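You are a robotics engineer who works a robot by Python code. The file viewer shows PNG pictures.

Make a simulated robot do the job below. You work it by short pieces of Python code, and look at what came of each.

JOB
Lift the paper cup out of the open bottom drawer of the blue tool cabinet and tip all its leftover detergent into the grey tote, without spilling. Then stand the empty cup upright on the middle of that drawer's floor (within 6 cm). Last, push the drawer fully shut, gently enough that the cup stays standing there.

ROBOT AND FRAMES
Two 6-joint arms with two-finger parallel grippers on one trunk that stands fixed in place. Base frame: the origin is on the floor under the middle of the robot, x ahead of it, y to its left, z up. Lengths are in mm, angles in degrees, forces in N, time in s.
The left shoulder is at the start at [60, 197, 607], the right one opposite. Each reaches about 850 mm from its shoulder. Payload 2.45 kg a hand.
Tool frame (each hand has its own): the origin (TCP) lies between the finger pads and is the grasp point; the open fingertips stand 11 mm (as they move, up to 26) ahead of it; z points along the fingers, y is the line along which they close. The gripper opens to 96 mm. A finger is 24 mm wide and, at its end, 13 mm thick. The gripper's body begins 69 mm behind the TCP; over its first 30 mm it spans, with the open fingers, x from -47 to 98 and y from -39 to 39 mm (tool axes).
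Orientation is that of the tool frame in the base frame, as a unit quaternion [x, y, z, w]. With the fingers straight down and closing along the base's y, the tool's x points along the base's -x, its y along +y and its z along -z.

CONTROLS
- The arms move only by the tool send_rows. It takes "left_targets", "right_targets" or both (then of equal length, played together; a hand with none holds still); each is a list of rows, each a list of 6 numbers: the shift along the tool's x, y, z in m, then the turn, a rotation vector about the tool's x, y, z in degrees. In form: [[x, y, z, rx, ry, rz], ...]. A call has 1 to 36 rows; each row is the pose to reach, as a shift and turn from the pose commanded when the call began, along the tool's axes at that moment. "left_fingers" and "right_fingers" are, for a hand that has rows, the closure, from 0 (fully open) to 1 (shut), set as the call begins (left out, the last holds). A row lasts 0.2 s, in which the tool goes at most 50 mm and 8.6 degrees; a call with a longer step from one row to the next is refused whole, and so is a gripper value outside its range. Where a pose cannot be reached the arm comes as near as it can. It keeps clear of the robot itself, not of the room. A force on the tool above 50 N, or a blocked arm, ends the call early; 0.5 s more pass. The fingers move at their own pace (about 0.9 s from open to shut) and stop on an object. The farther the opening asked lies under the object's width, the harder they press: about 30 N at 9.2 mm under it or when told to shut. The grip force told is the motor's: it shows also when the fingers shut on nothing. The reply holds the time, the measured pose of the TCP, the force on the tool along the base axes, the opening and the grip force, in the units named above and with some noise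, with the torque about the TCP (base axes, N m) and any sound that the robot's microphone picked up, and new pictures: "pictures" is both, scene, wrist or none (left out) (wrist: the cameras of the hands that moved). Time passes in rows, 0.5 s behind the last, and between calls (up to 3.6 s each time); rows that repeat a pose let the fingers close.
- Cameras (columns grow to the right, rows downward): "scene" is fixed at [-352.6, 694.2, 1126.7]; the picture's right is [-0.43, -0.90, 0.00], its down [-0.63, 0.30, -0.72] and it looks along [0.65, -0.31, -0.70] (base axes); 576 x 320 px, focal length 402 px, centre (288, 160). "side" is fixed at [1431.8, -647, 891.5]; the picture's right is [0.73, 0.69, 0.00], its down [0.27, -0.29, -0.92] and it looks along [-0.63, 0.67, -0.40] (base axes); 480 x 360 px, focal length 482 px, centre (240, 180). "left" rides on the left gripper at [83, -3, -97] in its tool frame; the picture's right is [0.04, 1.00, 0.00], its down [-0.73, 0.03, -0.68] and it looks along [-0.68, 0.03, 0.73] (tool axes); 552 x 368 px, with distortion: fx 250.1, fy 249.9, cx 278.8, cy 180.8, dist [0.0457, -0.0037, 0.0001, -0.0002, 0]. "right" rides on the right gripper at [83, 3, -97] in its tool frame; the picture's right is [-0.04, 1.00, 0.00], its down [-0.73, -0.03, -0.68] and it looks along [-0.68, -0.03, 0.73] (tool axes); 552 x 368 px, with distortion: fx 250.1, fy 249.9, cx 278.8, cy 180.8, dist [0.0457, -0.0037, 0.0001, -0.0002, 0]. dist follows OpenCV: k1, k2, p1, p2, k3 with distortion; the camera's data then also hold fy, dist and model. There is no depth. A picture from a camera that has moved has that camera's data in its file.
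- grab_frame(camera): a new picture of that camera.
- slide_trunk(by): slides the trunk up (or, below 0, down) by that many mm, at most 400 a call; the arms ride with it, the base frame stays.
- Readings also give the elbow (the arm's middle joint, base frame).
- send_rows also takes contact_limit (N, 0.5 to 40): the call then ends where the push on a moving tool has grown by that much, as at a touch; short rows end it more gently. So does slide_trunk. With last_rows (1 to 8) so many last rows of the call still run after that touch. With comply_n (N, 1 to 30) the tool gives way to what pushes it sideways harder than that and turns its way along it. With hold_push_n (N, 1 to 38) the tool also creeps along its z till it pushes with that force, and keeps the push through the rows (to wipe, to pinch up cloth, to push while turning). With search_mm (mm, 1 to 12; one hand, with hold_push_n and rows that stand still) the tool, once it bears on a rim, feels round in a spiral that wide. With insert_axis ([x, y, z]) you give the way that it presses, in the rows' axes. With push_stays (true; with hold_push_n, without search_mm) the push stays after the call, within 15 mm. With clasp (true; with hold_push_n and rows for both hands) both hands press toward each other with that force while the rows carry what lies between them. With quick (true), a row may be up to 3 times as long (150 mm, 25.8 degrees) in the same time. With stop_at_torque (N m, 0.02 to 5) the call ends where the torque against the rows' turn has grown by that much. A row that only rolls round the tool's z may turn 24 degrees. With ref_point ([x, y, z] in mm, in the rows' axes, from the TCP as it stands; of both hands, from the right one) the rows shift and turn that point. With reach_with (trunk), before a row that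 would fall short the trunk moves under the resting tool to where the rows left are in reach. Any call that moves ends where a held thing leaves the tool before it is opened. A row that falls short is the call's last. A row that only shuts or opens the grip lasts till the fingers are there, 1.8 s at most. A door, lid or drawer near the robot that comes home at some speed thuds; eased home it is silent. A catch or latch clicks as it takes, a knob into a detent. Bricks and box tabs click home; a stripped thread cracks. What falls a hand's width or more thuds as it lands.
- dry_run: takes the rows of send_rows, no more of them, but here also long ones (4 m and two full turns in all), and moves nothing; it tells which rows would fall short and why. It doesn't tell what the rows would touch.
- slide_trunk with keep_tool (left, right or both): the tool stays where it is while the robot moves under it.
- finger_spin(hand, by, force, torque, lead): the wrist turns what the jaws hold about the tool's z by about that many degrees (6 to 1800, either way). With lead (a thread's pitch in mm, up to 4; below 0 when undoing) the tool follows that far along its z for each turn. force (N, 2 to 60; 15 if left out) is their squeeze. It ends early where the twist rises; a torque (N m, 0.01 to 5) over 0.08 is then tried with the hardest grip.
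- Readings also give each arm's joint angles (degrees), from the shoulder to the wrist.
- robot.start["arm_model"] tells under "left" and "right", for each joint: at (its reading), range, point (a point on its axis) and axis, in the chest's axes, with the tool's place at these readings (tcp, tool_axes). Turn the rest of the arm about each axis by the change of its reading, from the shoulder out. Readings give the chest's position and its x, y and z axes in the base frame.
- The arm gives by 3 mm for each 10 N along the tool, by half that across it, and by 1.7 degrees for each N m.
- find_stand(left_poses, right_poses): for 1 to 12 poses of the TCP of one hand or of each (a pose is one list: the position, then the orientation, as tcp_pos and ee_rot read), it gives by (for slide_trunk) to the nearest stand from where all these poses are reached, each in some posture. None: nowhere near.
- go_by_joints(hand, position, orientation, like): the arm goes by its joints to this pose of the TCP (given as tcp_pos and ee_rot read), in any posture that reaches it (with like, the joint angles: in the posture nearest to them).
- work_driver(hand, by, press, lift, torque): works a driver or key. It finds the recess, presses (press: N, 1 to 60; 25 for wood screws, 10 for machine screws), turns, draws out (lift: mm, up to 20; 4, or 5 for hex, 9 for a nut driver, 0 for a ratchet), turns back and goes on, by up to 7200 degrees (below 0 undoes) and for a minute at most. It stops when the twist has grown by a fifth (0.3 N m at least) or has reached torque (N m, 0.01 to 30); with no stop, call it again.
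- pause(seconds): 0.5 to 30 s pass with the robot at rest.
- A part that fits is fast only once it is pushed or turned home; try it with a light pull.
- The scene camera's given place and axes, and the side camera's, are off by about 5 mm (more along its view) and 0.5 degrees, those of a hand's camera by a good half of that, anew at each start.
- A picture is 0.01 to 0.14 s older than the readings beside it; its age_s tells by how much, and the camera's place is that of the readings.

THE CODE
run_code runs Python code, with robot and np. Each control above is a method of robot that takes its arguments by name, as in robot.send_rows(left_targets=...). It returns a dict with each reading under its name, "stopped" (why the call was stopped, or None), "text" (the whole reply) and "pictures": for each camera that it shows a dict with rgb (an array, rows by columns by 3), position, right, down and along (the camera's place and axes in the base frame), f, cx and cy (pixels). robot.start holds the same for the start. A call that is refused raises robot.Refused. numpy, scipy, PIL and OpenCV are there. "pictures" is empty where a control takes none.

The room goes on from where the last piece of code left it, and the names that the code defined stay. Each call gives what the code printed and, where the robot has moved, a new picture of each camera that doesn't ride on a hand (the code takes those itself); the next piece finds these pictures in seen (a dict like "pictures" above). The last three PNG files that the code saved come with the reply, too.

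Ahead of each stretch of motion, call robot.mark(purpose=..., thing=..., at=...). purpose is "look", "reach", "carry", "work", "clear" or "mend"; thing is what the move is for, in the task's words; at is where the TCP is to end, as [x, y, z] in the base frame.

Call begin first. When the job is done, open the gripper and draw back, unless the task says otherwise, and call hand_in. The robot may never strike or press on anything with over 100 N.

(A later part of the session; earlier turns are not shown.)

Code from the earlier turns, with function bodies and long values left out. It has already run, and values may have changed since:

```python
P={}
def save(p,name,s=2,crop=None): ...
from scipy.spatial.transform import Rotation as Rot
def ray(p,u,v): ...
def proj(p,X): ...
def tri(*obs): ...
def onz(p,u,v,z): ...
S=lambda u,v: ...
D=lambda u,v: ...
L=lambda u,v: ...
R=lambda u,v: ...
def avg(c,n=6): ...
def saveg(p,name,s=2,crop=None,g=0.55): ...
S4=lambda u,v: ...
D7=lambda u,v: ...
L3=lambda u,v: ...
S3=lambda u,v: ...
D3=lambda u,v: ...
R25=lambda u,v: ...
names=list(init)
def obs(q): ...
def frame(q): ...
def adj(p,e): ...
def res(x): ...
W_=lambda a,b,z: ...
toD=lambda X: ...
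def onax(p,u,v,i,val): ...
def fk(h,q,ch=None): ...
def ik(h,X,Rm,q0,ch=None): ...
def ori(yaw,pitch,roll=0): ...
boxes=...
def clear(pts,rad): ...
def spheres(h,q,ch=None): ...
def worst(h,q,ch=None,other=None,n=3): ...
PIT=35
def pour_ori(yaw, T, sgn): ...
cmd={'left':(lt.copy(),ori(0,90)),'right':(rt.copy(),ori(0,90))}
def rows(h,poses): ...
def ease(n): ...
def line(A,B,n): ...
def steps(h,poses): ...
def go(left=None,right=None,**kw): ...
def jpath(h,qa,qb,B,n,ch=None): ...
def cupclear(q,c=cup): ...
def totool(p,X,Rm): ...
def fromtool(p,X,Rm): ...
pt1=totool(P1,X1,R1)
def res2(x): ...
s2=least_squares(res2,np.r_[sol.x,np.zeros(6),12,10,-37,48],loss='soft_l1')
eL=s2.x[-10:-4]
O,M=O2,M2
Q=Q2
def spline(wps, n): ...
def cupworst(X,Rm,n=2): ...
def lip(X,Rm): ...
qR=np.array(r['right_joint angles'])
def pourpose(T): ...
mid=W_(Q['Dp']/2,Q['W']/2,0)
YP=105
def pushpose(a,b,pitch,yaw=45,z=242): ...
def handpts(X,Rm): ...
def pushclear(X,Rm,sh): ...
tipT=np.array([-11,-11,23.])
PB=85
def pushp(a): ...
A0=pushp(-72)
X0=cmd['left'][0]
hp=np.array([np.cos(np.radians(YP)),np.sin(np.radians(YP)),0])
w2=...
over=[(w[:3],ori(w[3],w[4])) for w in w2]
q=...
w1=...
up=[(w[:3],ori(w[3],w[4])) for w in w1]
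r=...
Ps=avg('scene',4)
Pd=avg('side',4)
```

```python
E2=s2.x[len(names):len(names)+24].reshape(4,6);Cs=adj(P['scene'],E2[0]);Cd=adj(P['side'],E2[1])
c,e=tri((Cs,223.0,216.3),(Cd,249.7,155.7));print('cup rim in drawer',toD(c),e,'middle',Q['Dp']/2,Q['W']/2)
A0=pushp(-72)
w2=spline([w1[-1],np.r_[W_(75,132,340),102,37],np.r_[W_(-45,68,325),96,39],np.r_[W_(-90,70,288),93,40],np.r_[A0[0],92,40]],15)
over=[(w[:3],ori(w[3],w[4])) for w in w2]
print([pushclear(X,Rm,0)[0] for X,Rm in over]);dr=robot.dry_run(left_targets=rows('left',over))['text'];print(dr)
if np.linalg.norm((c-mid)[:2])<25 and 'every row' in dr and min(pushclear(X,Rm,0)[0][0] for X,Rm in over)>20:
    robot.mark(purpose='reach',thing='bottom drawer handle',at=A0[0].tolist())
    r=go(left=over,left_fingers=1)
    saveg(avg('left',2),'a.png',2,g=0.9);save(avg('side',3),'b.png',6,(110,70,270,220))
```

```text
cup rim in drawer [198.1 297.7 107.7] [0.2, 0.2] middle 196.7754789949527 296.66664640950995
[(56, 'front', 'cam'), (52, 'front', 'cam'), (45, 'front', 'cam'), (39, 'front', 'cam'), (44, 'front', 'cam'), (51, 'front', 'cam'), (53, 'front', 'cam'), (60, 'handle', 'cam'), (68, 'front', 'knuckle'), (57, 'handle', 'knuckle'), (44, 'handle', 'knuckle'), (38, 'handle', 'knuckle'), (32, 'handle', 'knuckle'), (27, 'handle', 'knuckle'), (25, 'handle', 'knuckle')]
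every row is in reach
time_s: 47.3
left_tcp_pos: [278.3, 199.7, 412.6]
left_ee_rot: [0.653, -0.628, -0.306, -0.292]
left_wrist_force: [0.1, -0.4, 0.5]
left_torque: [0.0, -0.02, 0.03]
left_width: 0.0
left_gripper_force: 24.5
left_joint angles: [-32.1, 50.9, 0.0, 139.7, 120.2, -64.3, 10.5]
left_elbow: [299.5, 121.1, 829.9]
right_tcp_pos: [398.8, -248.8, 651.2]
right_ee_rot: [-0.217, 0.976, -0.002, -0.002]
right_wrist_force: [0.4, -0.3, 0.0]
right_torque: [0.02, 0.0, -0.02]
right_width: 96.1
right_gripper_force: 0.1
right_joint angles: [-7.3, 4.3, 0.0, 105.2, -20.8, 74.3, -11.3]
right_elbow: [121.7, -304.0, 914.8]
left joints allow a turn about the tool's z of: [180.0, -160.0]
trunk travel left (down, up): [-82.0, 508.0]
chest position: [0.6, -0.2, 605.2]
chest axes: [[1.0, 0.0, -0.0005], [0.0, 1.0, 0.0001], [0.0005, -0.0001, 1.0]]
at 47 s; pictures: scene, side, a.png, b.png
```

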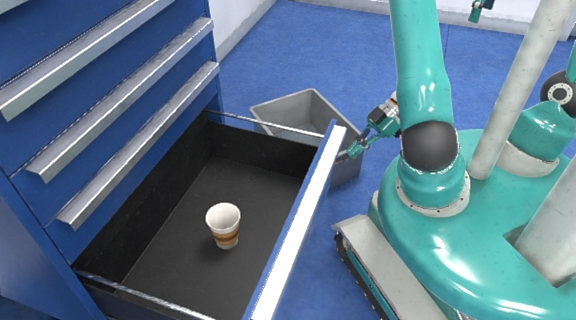

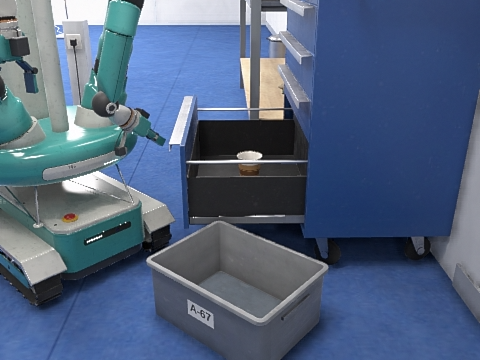

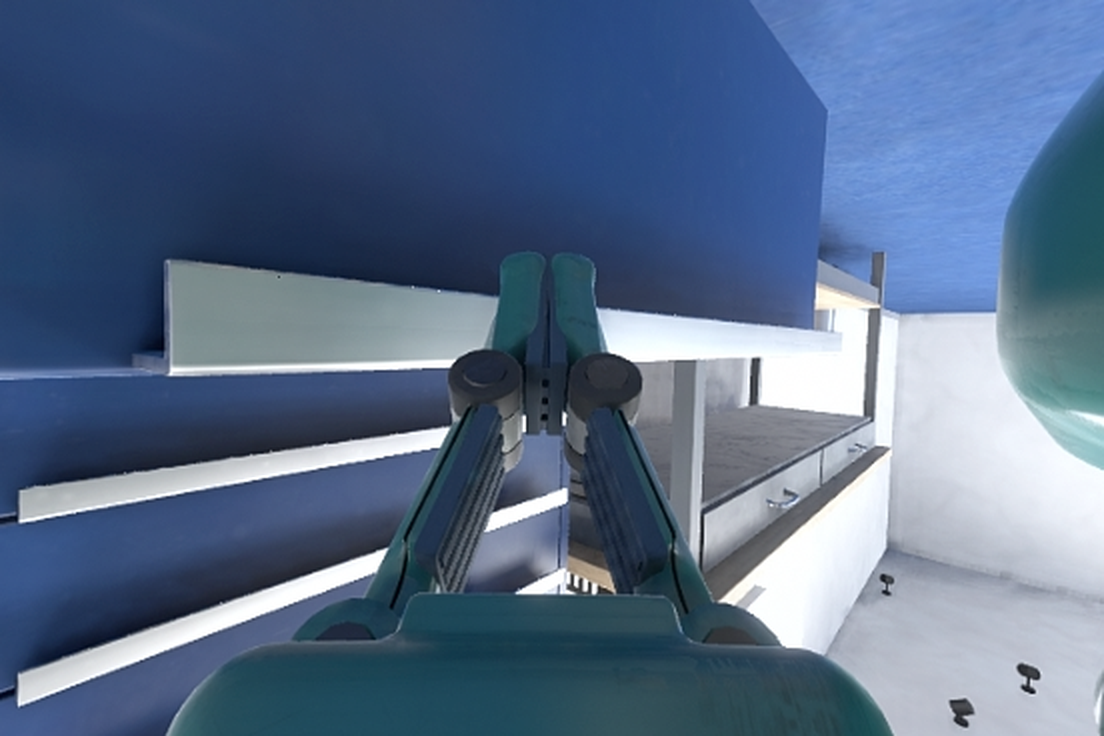

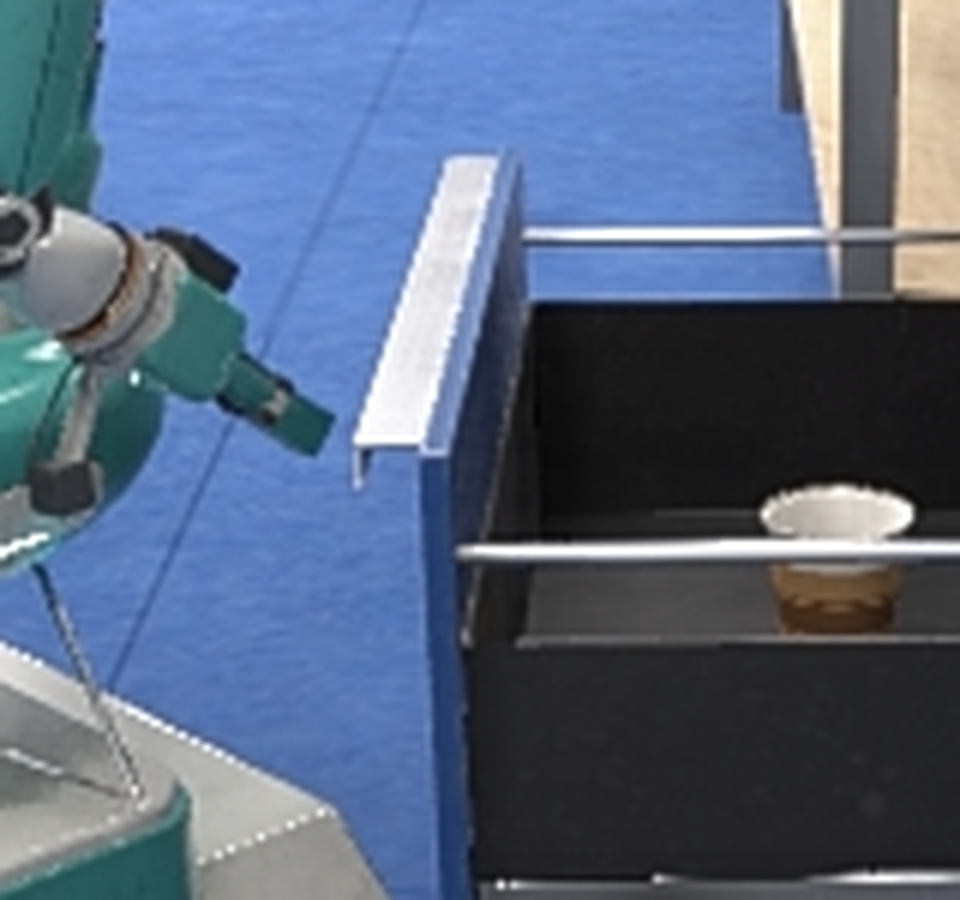

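```python
def lcam(r):
    X=np.array(r['left_tcp_pos']);Rm=Rot.from_quat(r['left_ee_rot']).as_matrix();return totool(fromtool(adj(pt1,eL),X,Rm),O,M)
def tipD(r): return toD(np.array(r['left_tcp_pos'])+Rot.from_quat(r['left_ee_rot']).apply(tipT))
lc=lcam(r);lo=onax(lc,84,130.5,0,-53);hi=onax(lc,84,187.5,0,-53);print(lo,hi,tipD(r))
if lo[2]+5<tipD(r)[2]<hi[2]-5:
    d=[2,4,4,3.5,3,3,3,3,4,5,7,9,11,12,12,12,12,11,9,6,3,1]
    As=-72+np.cumsum(d)
    robot.mark(purpose='work',thing='push the bottom drawer shut',at=pushp(322)[0].tolist())
    r=go(left=[pushp(a) for a in As]);print(tipD(r),M.T@r['left_wrist_force'])
    saveg(avg('left',2),'a.png',2,g=0.9);saveg(avg('scene',3),'b.png',4,(80,80,340,320),0.8)
```

```text
[-53.    8.5 233.7] [-53.    8.2 256.6] [-70.9  84.6 241.8]
time_s: 52.1
left_tcp_pos: [372.7, 298.6, 414.8]
left_ee_rot: [-0.632, 0.651, 0.294, 0.301]
left_wrist_force: [-2.9, -3.7, -1.5]
left_torque: [-0.01, 0.04, 0.09]
left_width: 0.0
left_gripper_force: 24.6
left_joint angles: [-8.8, 44.4, 0.0, 132.1, 98.9, -70.3, -4.5]
left_elbow: [318.8, 233.8, 819.2]
right_tcp_pos: [398.8, -248.8, 651.2]
right_ee_rot: [-0.217, 0.976, -0.002, -0.002]
right_wrist_force: [-0.4, -0.1, -0.2]
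right_torque: [0.0, -0.04, -0.03]
right_width: 96.1
right_gripper_force: 0.2
right_joint angles: [-7.4, 4.3, 0.0, 105.2, -20.8, 74.4, -11.3]
right_elbow: [121.7, -304.0, 914.8]
left joints allow a turn about the tool's z of: [160.0, -170.0]
trunk travel left (down, up): [-82.0, 508.0]
chest position: [0.6, -0.2, 605.2]
chest axes: [[1.0, 0.0, -0.0004], [0.0, 1.0, 0.0001], [0.0004, -0.0001, 1.0]]
[ 66.5  86.  243.9] [-4.7 -0.6 -1.5]
at 52 s; pictures: scene, side, a.png, b.png
```

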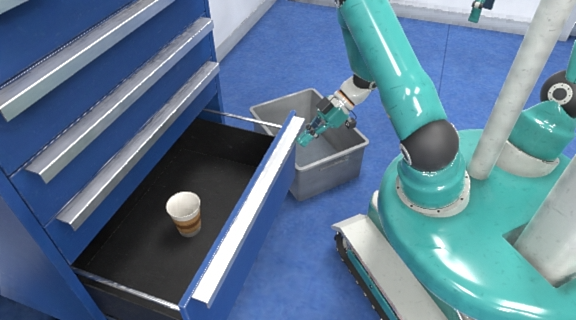

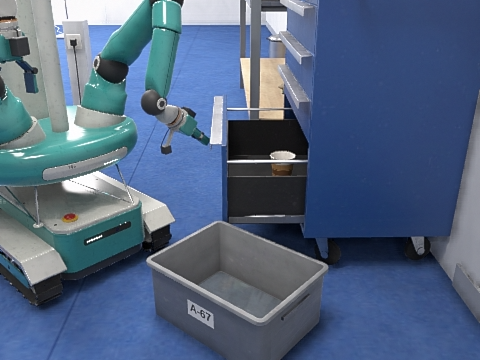

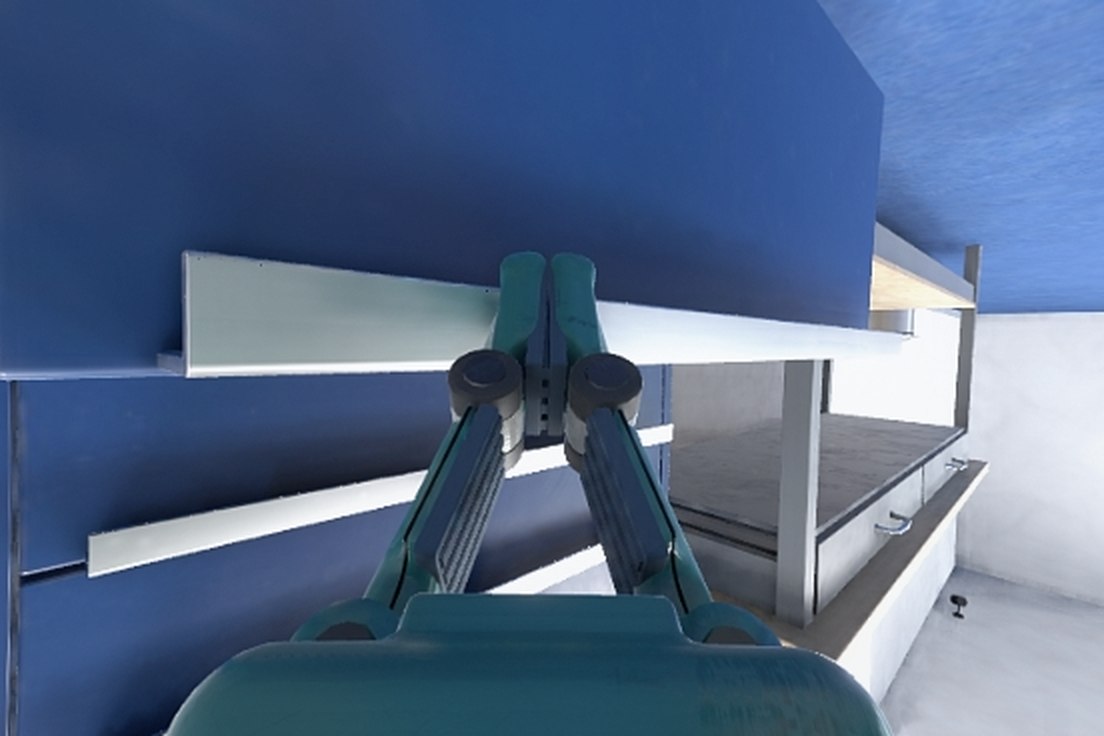

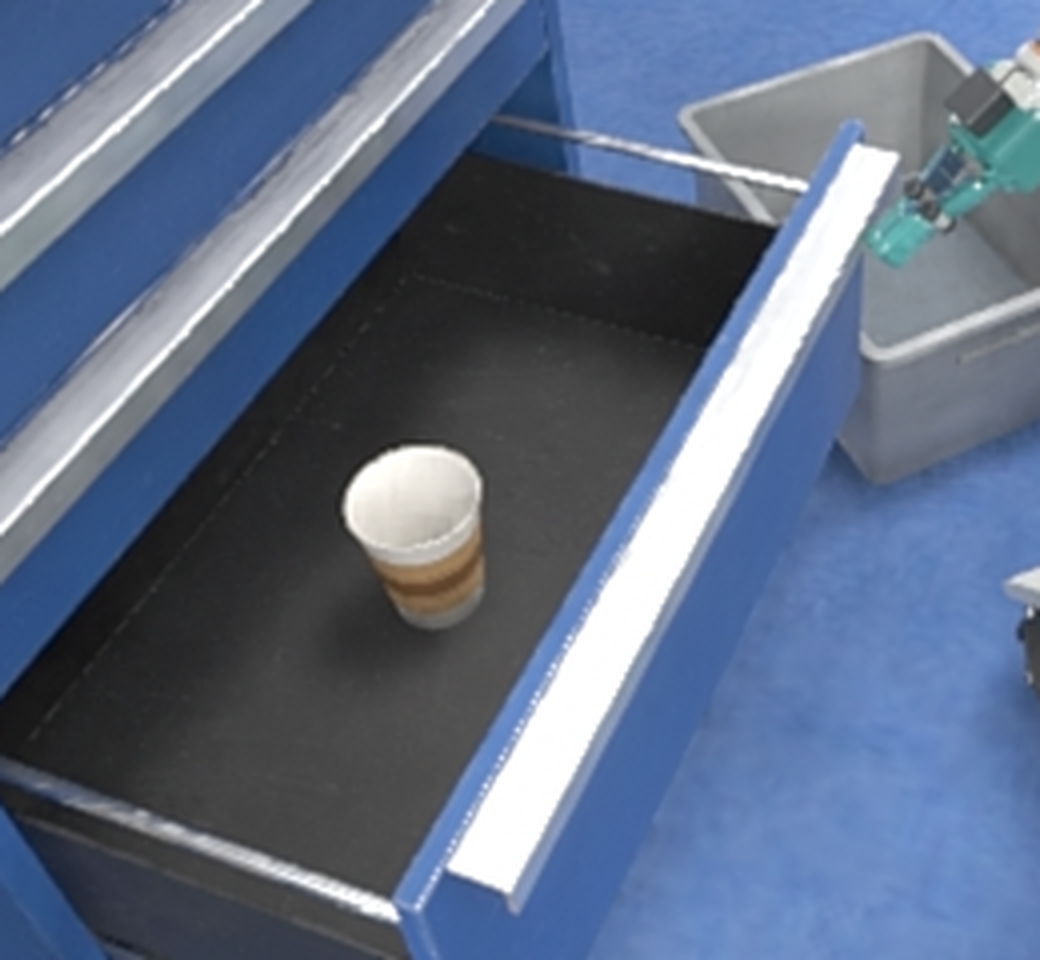

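```python
d=[2,4,7,10]+[12]*14+[10,8,5,3]
As=As[-1]+np.cumsum(d);print(As[-1])
r=go(left=[pushp(a) for a in As]);print(tipD(r),M.T@r['left_wrist_force'])
if not r['stopped'] and np.linalg.norm(r['left_wrist_force'])<15:
    As=As[-1]+np.cumsum([3]*7+[2]*12)
    r=go(left=[pushp(a) for a in As],contact_limit=12);print(tipD(r),M.T@r['left_wrist_force'])
saveg(avg('left',2),'a.png',2,g=0.8);saveg(avg('side',3),'b.png',6,(220,50,380,250),0.8);saveg(avg('scene',3),'c.png',4,(0,40,300,320),0.8)
```

```text
284.5
time_s: 56.8
left_tcp_pos: [521.6, 454.2, 413.8]
left_ee_rot: [-0.59, 0.688, 0.276, 0.32]
left_wrist_force: [-3.6, -3.5, 0.2]
left_torque: [-0.01, -0.01, 0.06]
left_width: 0.0
left_gripper_force: 24.8
left_joint angles: [12.8, 46.2, 0.0, 101.5, 84.5, -62.6, -37.7]
left_elbow: [318.1, 321.9, 782.9]
right_tcp_pos: [398.8, -248.8, 651.3]
right_ee_rot: [-0.217, 0.976, -0.002, -0.002]
right_wrist_force: [0.4, 0.1, -0.2]
right_torque: [-0.01, 0.03, -0.04]
right_width: 96.1
right_gripper_force: 0.0
right_joint angles: [-7.3, 4.3, 0.0, 105.2, -20.8, 74.4, -11.3]
right_elbow: [121.7, -304.0, 914.8]
left joints allow a turn about the tool's z of: [130.0, -210.0]
trunk travel left (down, up): [-82.0, 508.0]
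chest position: [0.6, -0.2, 605.2]
chest axes: [[1.0, 0.0, -0.0004], [0.0, 1.0, 0.0001], [0.0004, -0.0001, 1.0]]
[282.7  87.5 243. ] [-5.   0.1  0.2]
time_s: 61.0
left_tcp_pos: [550.6, 479.2, 413.6]
left_ee_rot: [-0.583, 0.694, 0.27, 0.324]
left_wrist_force: [-1.3, -1.7, 0.6]
left_torque: [-0.01, 0.0, -0.01]
left_width: 0.0
left_gripper_force: 24.7
left_joint angles: [15.1, 48.1, 0.0, 93.9, 84.8, -59.9, -44.3]
left_elbow: [324.3, 331.6, 769.3]
right_tcp_pos: [398.9, -248.8, 651.2]
right_ee_rot: [-0.217, 0.976, -0.002, -0.002]
right_wrist_force: [0.1, 0.2, 1.0]
right_torque: [0.0, 0.0, 0.01]
right_width: 96.1
right_gripper_force: 0.0
right_joint angles: [-7.4, 4.3, 0.0, 105.2, -20.8, 74.4, -11.3]
right_elbow: [119.6, -303.3, 916.7]
left joints allow a turn about the tool's z of: [120.0, -210.0]
trunk travel left (down, up): [-82.0, 508.0]
chest position: [0.6, -0.2, 605.2]
chest axes: [[1.0, 0.0, -0.0005], [0.0, 1.0, 0.0001], [0.0005, -0.0001, 1.0]]
heard: click
stopped in row 18 (left hand): the force on the tool changed by as much as was asked; the commanded pose now lies on the row's line, as far along as the tool got
[321.   84.  242.8] [-2.1 -0.3  0.6]
at 61 s; pictures: scene, side, a.png, b.png, c.png
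```

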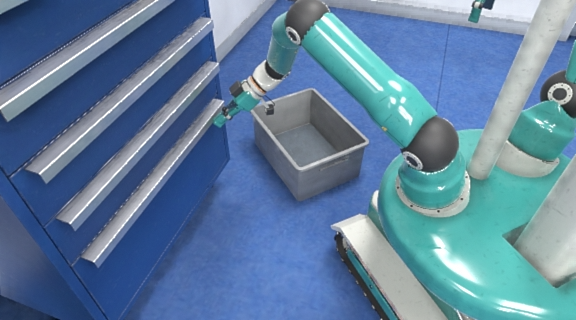

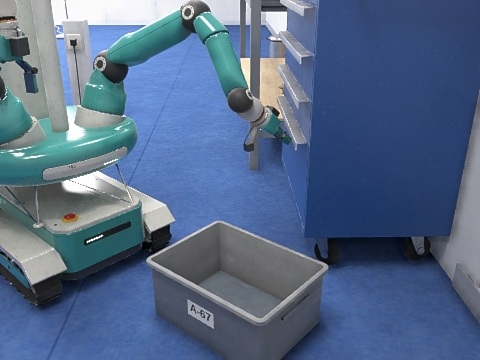

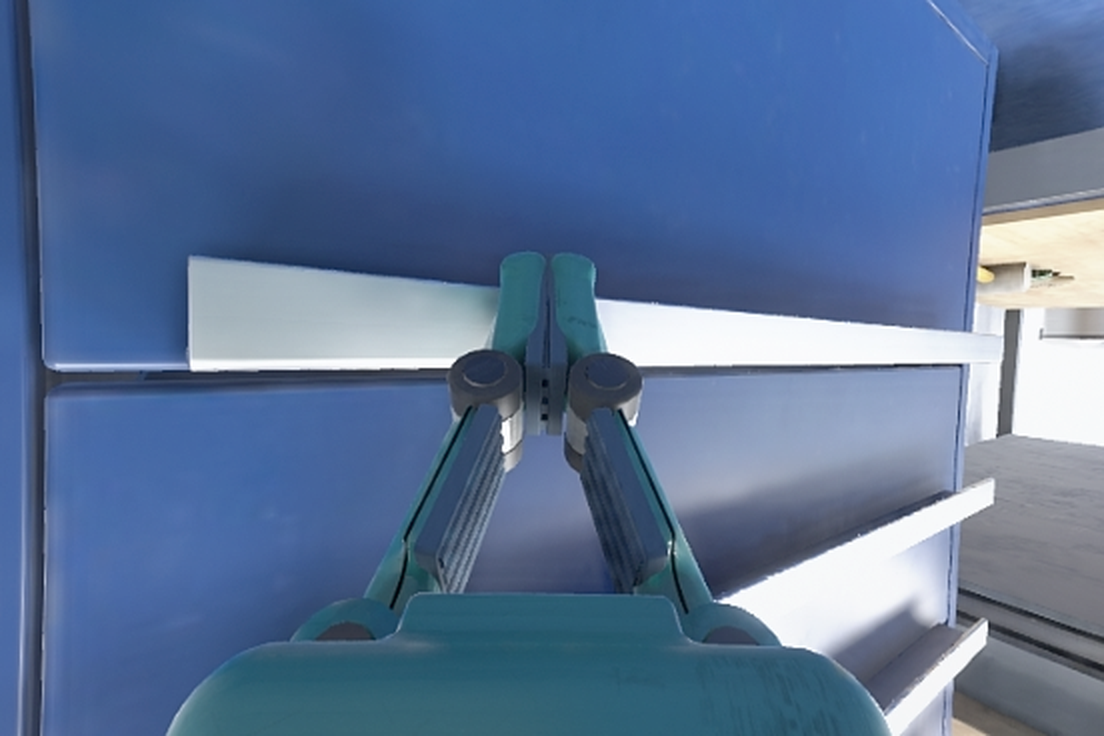

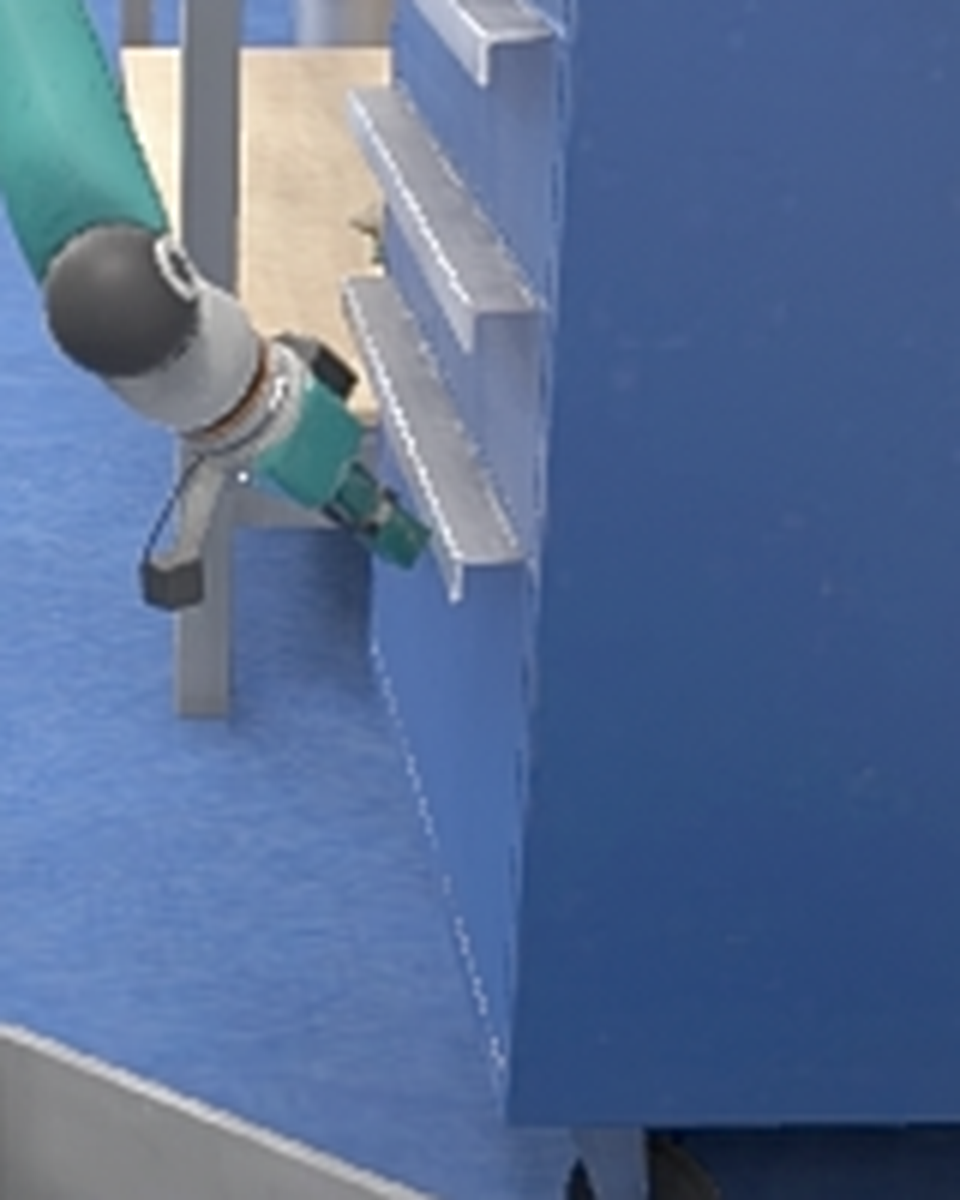

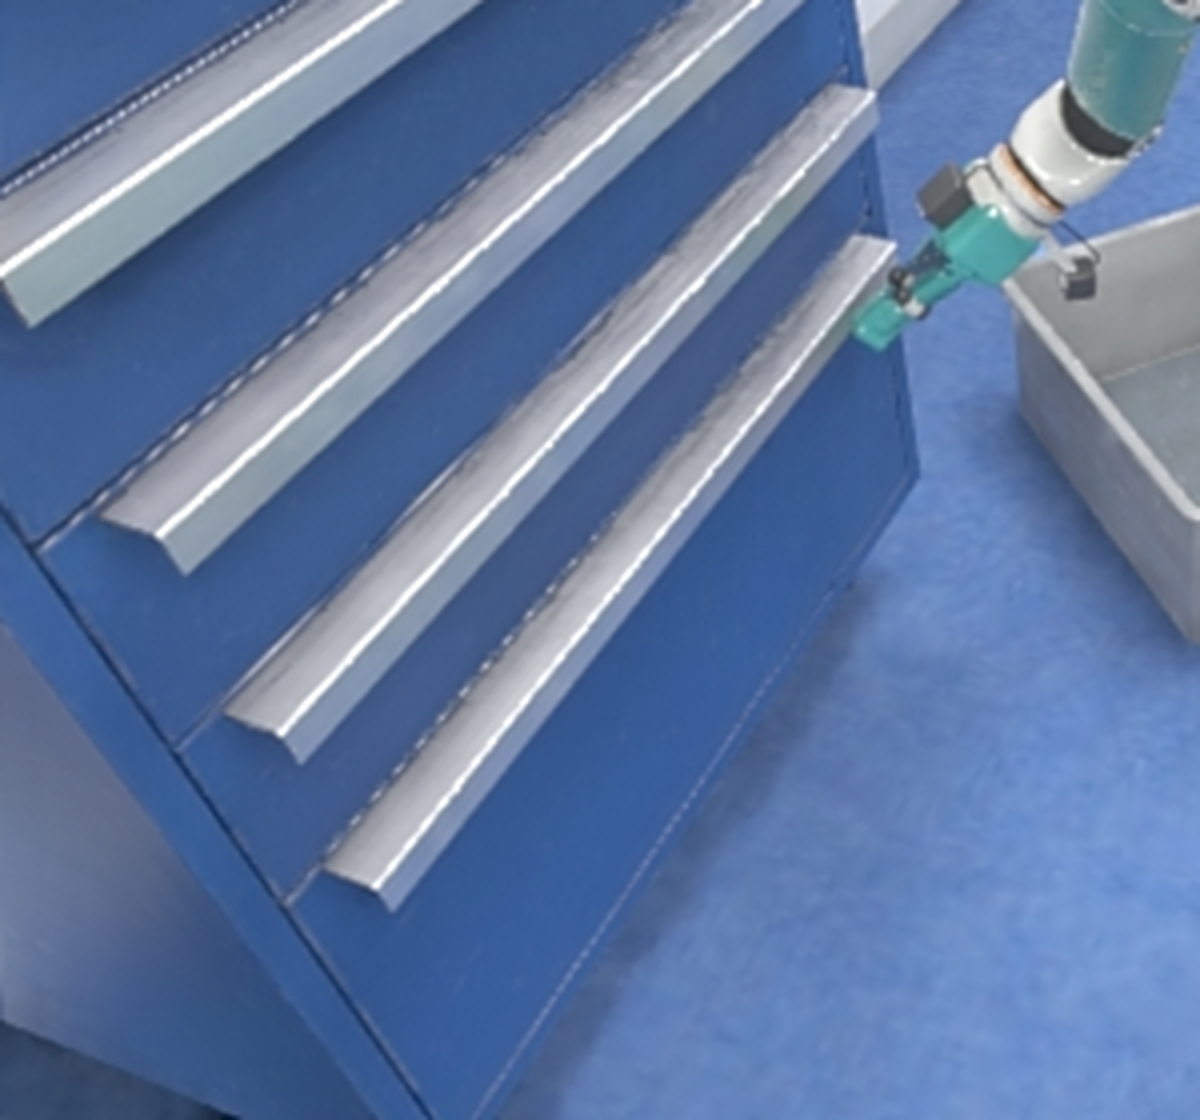

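```python
X0,R0=cmd['left'];dv=M@np.array([-1,0,0.45]);ps=[(X0+dv*s,R0) for s in np.cumsum([13,21,27,29,27,20,10,3])]
robot.mark(purpose='clear',thing='bottom drawer',at=ps[-1][0].tolist())
r=go(left=ps,left_fingers=0)
Ps=avg('scene',3);Pd=avg('side',3)
print('bottom handle',toD(tri((Cs,378/4,40+888/4),(Cd,220+345/6,50+281/6))[0]),'handle above',toD(tri((Cs,280/4,40+735/4),(Cd,220+349/6,50+92/6))[0]))
save(Ps,'a.png',2.5);save(Pd,'b.png',2.5);saveg(avg('left',2),'c.png',2,g=0.8)
```

```text
time_s: 63.0
left_tcp_pos: [443.1, 373.5, 482.5]
left_ee_rot: [-0.581, 0.695, 0.273, 0.323]
left_wrist_force: [-0.4, 0.5, -0.2]
left_torque: [0.0, -0.01, 0.02]
left_width: 96.1
left_gripper_force: 0.0
left_joint angles: [0.3, 31.4, 0.0, 124.6, 90.8, -68.3, -29.4]
left_elbow: [267.5, 290.2, 859.8]
right_tcp_pos: [398.8, -248.8, 651.2]
right_ee_rot: [-0.217, 0.976, -0.002, -0.002]
right_wrist_force: [-0.1, -0.4, 0.1]
right_torque: [0.01, 0.01, 0.02]
right_width: 96.1
right_gripper_force: 0.0
right_joint angles: [-7.4, 4.3, 0.0, 105.2, -20.8, 74.4, -11.3]
right_elbow: [119.6, -303.3, 916.7]
left joints allow a turn about the tool's z of: [140.0, -200.0]
trunk travel left (down, up): [-82.0, 508.0]
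chest position: [0.6, -0.2, 605.2]
chest axes: [[1.0, 0.0, -0.0005], [0.0, 1.0, 0.0], [0.0005, 0.0, 1.0]]
bottom handle [322.2 585.8 253.9] handle above [321.6 587.2 380.7]
at 63 s; pictures: scene, side, a.png, b.png, c.png
```

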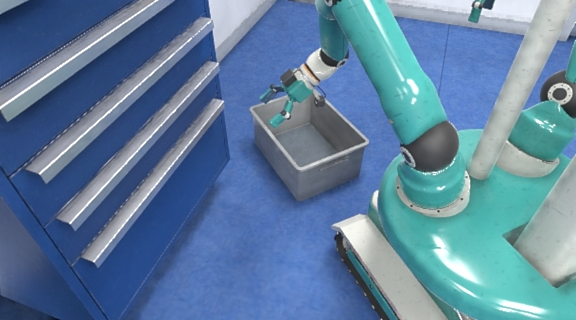

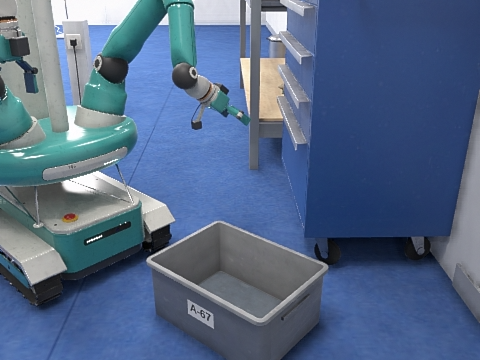

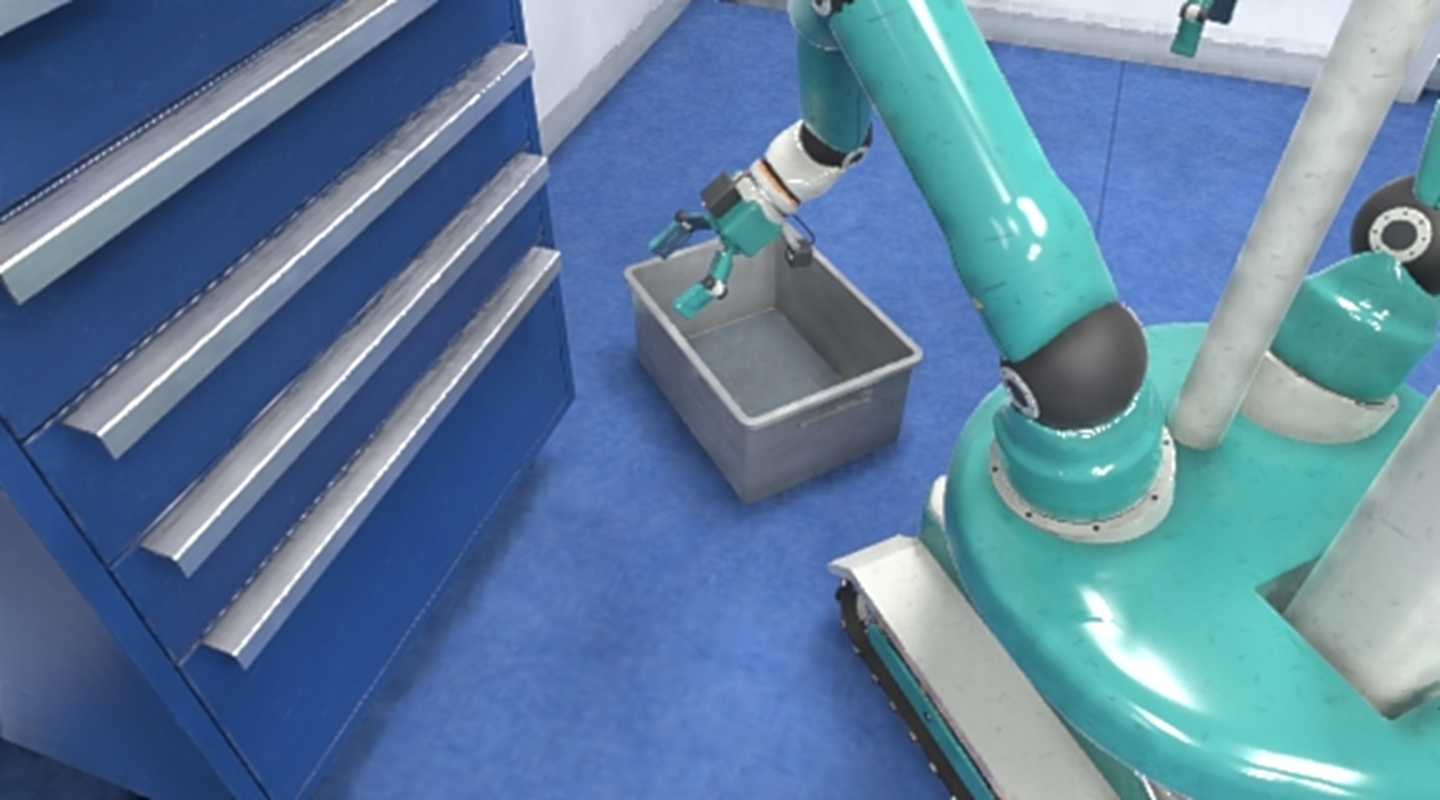

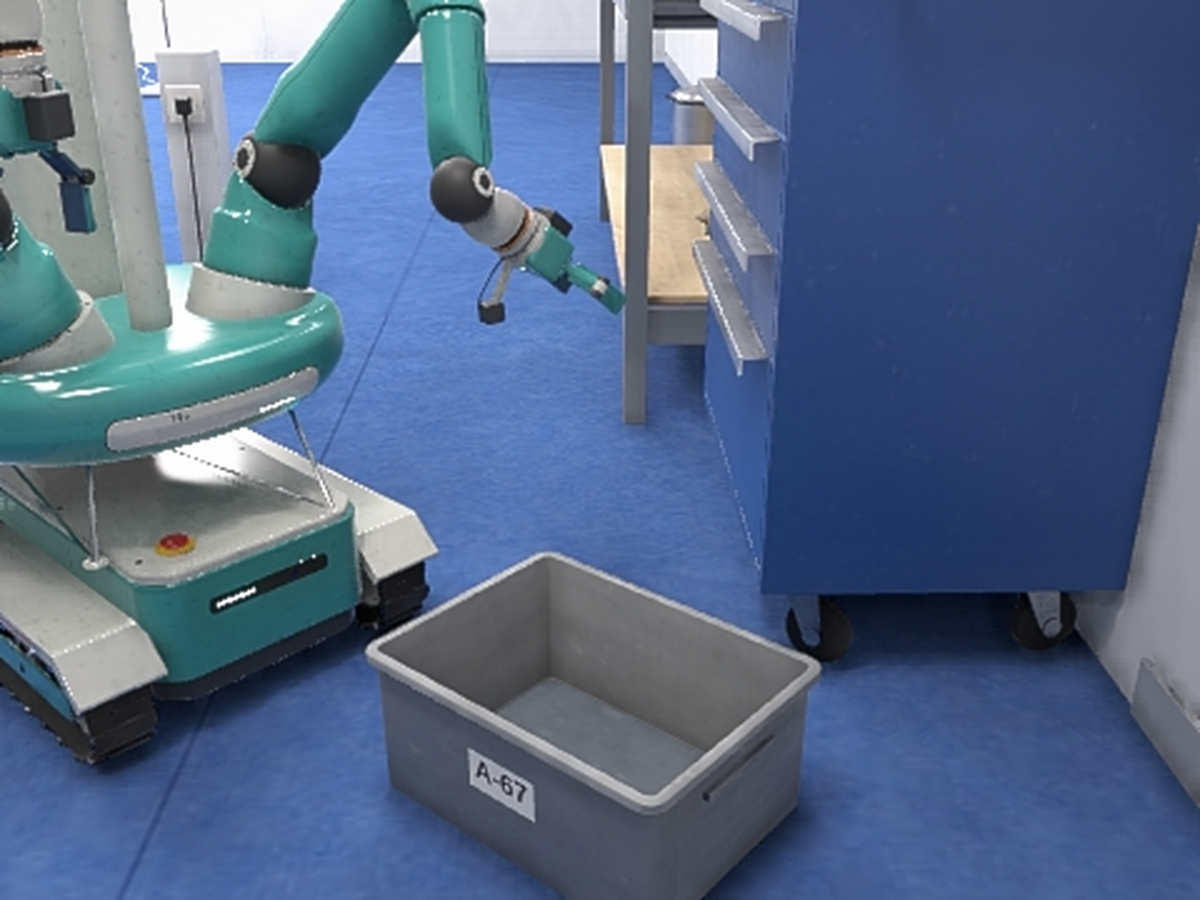

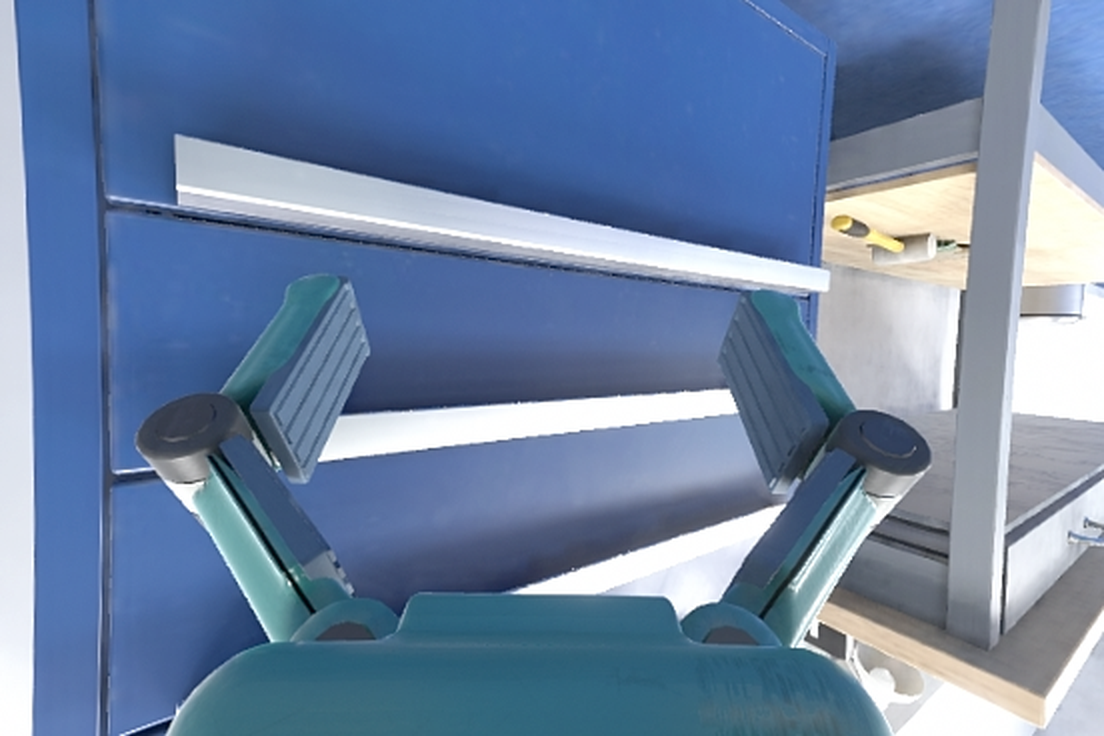

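Request:
hand_in()

```text
Handed in.
```

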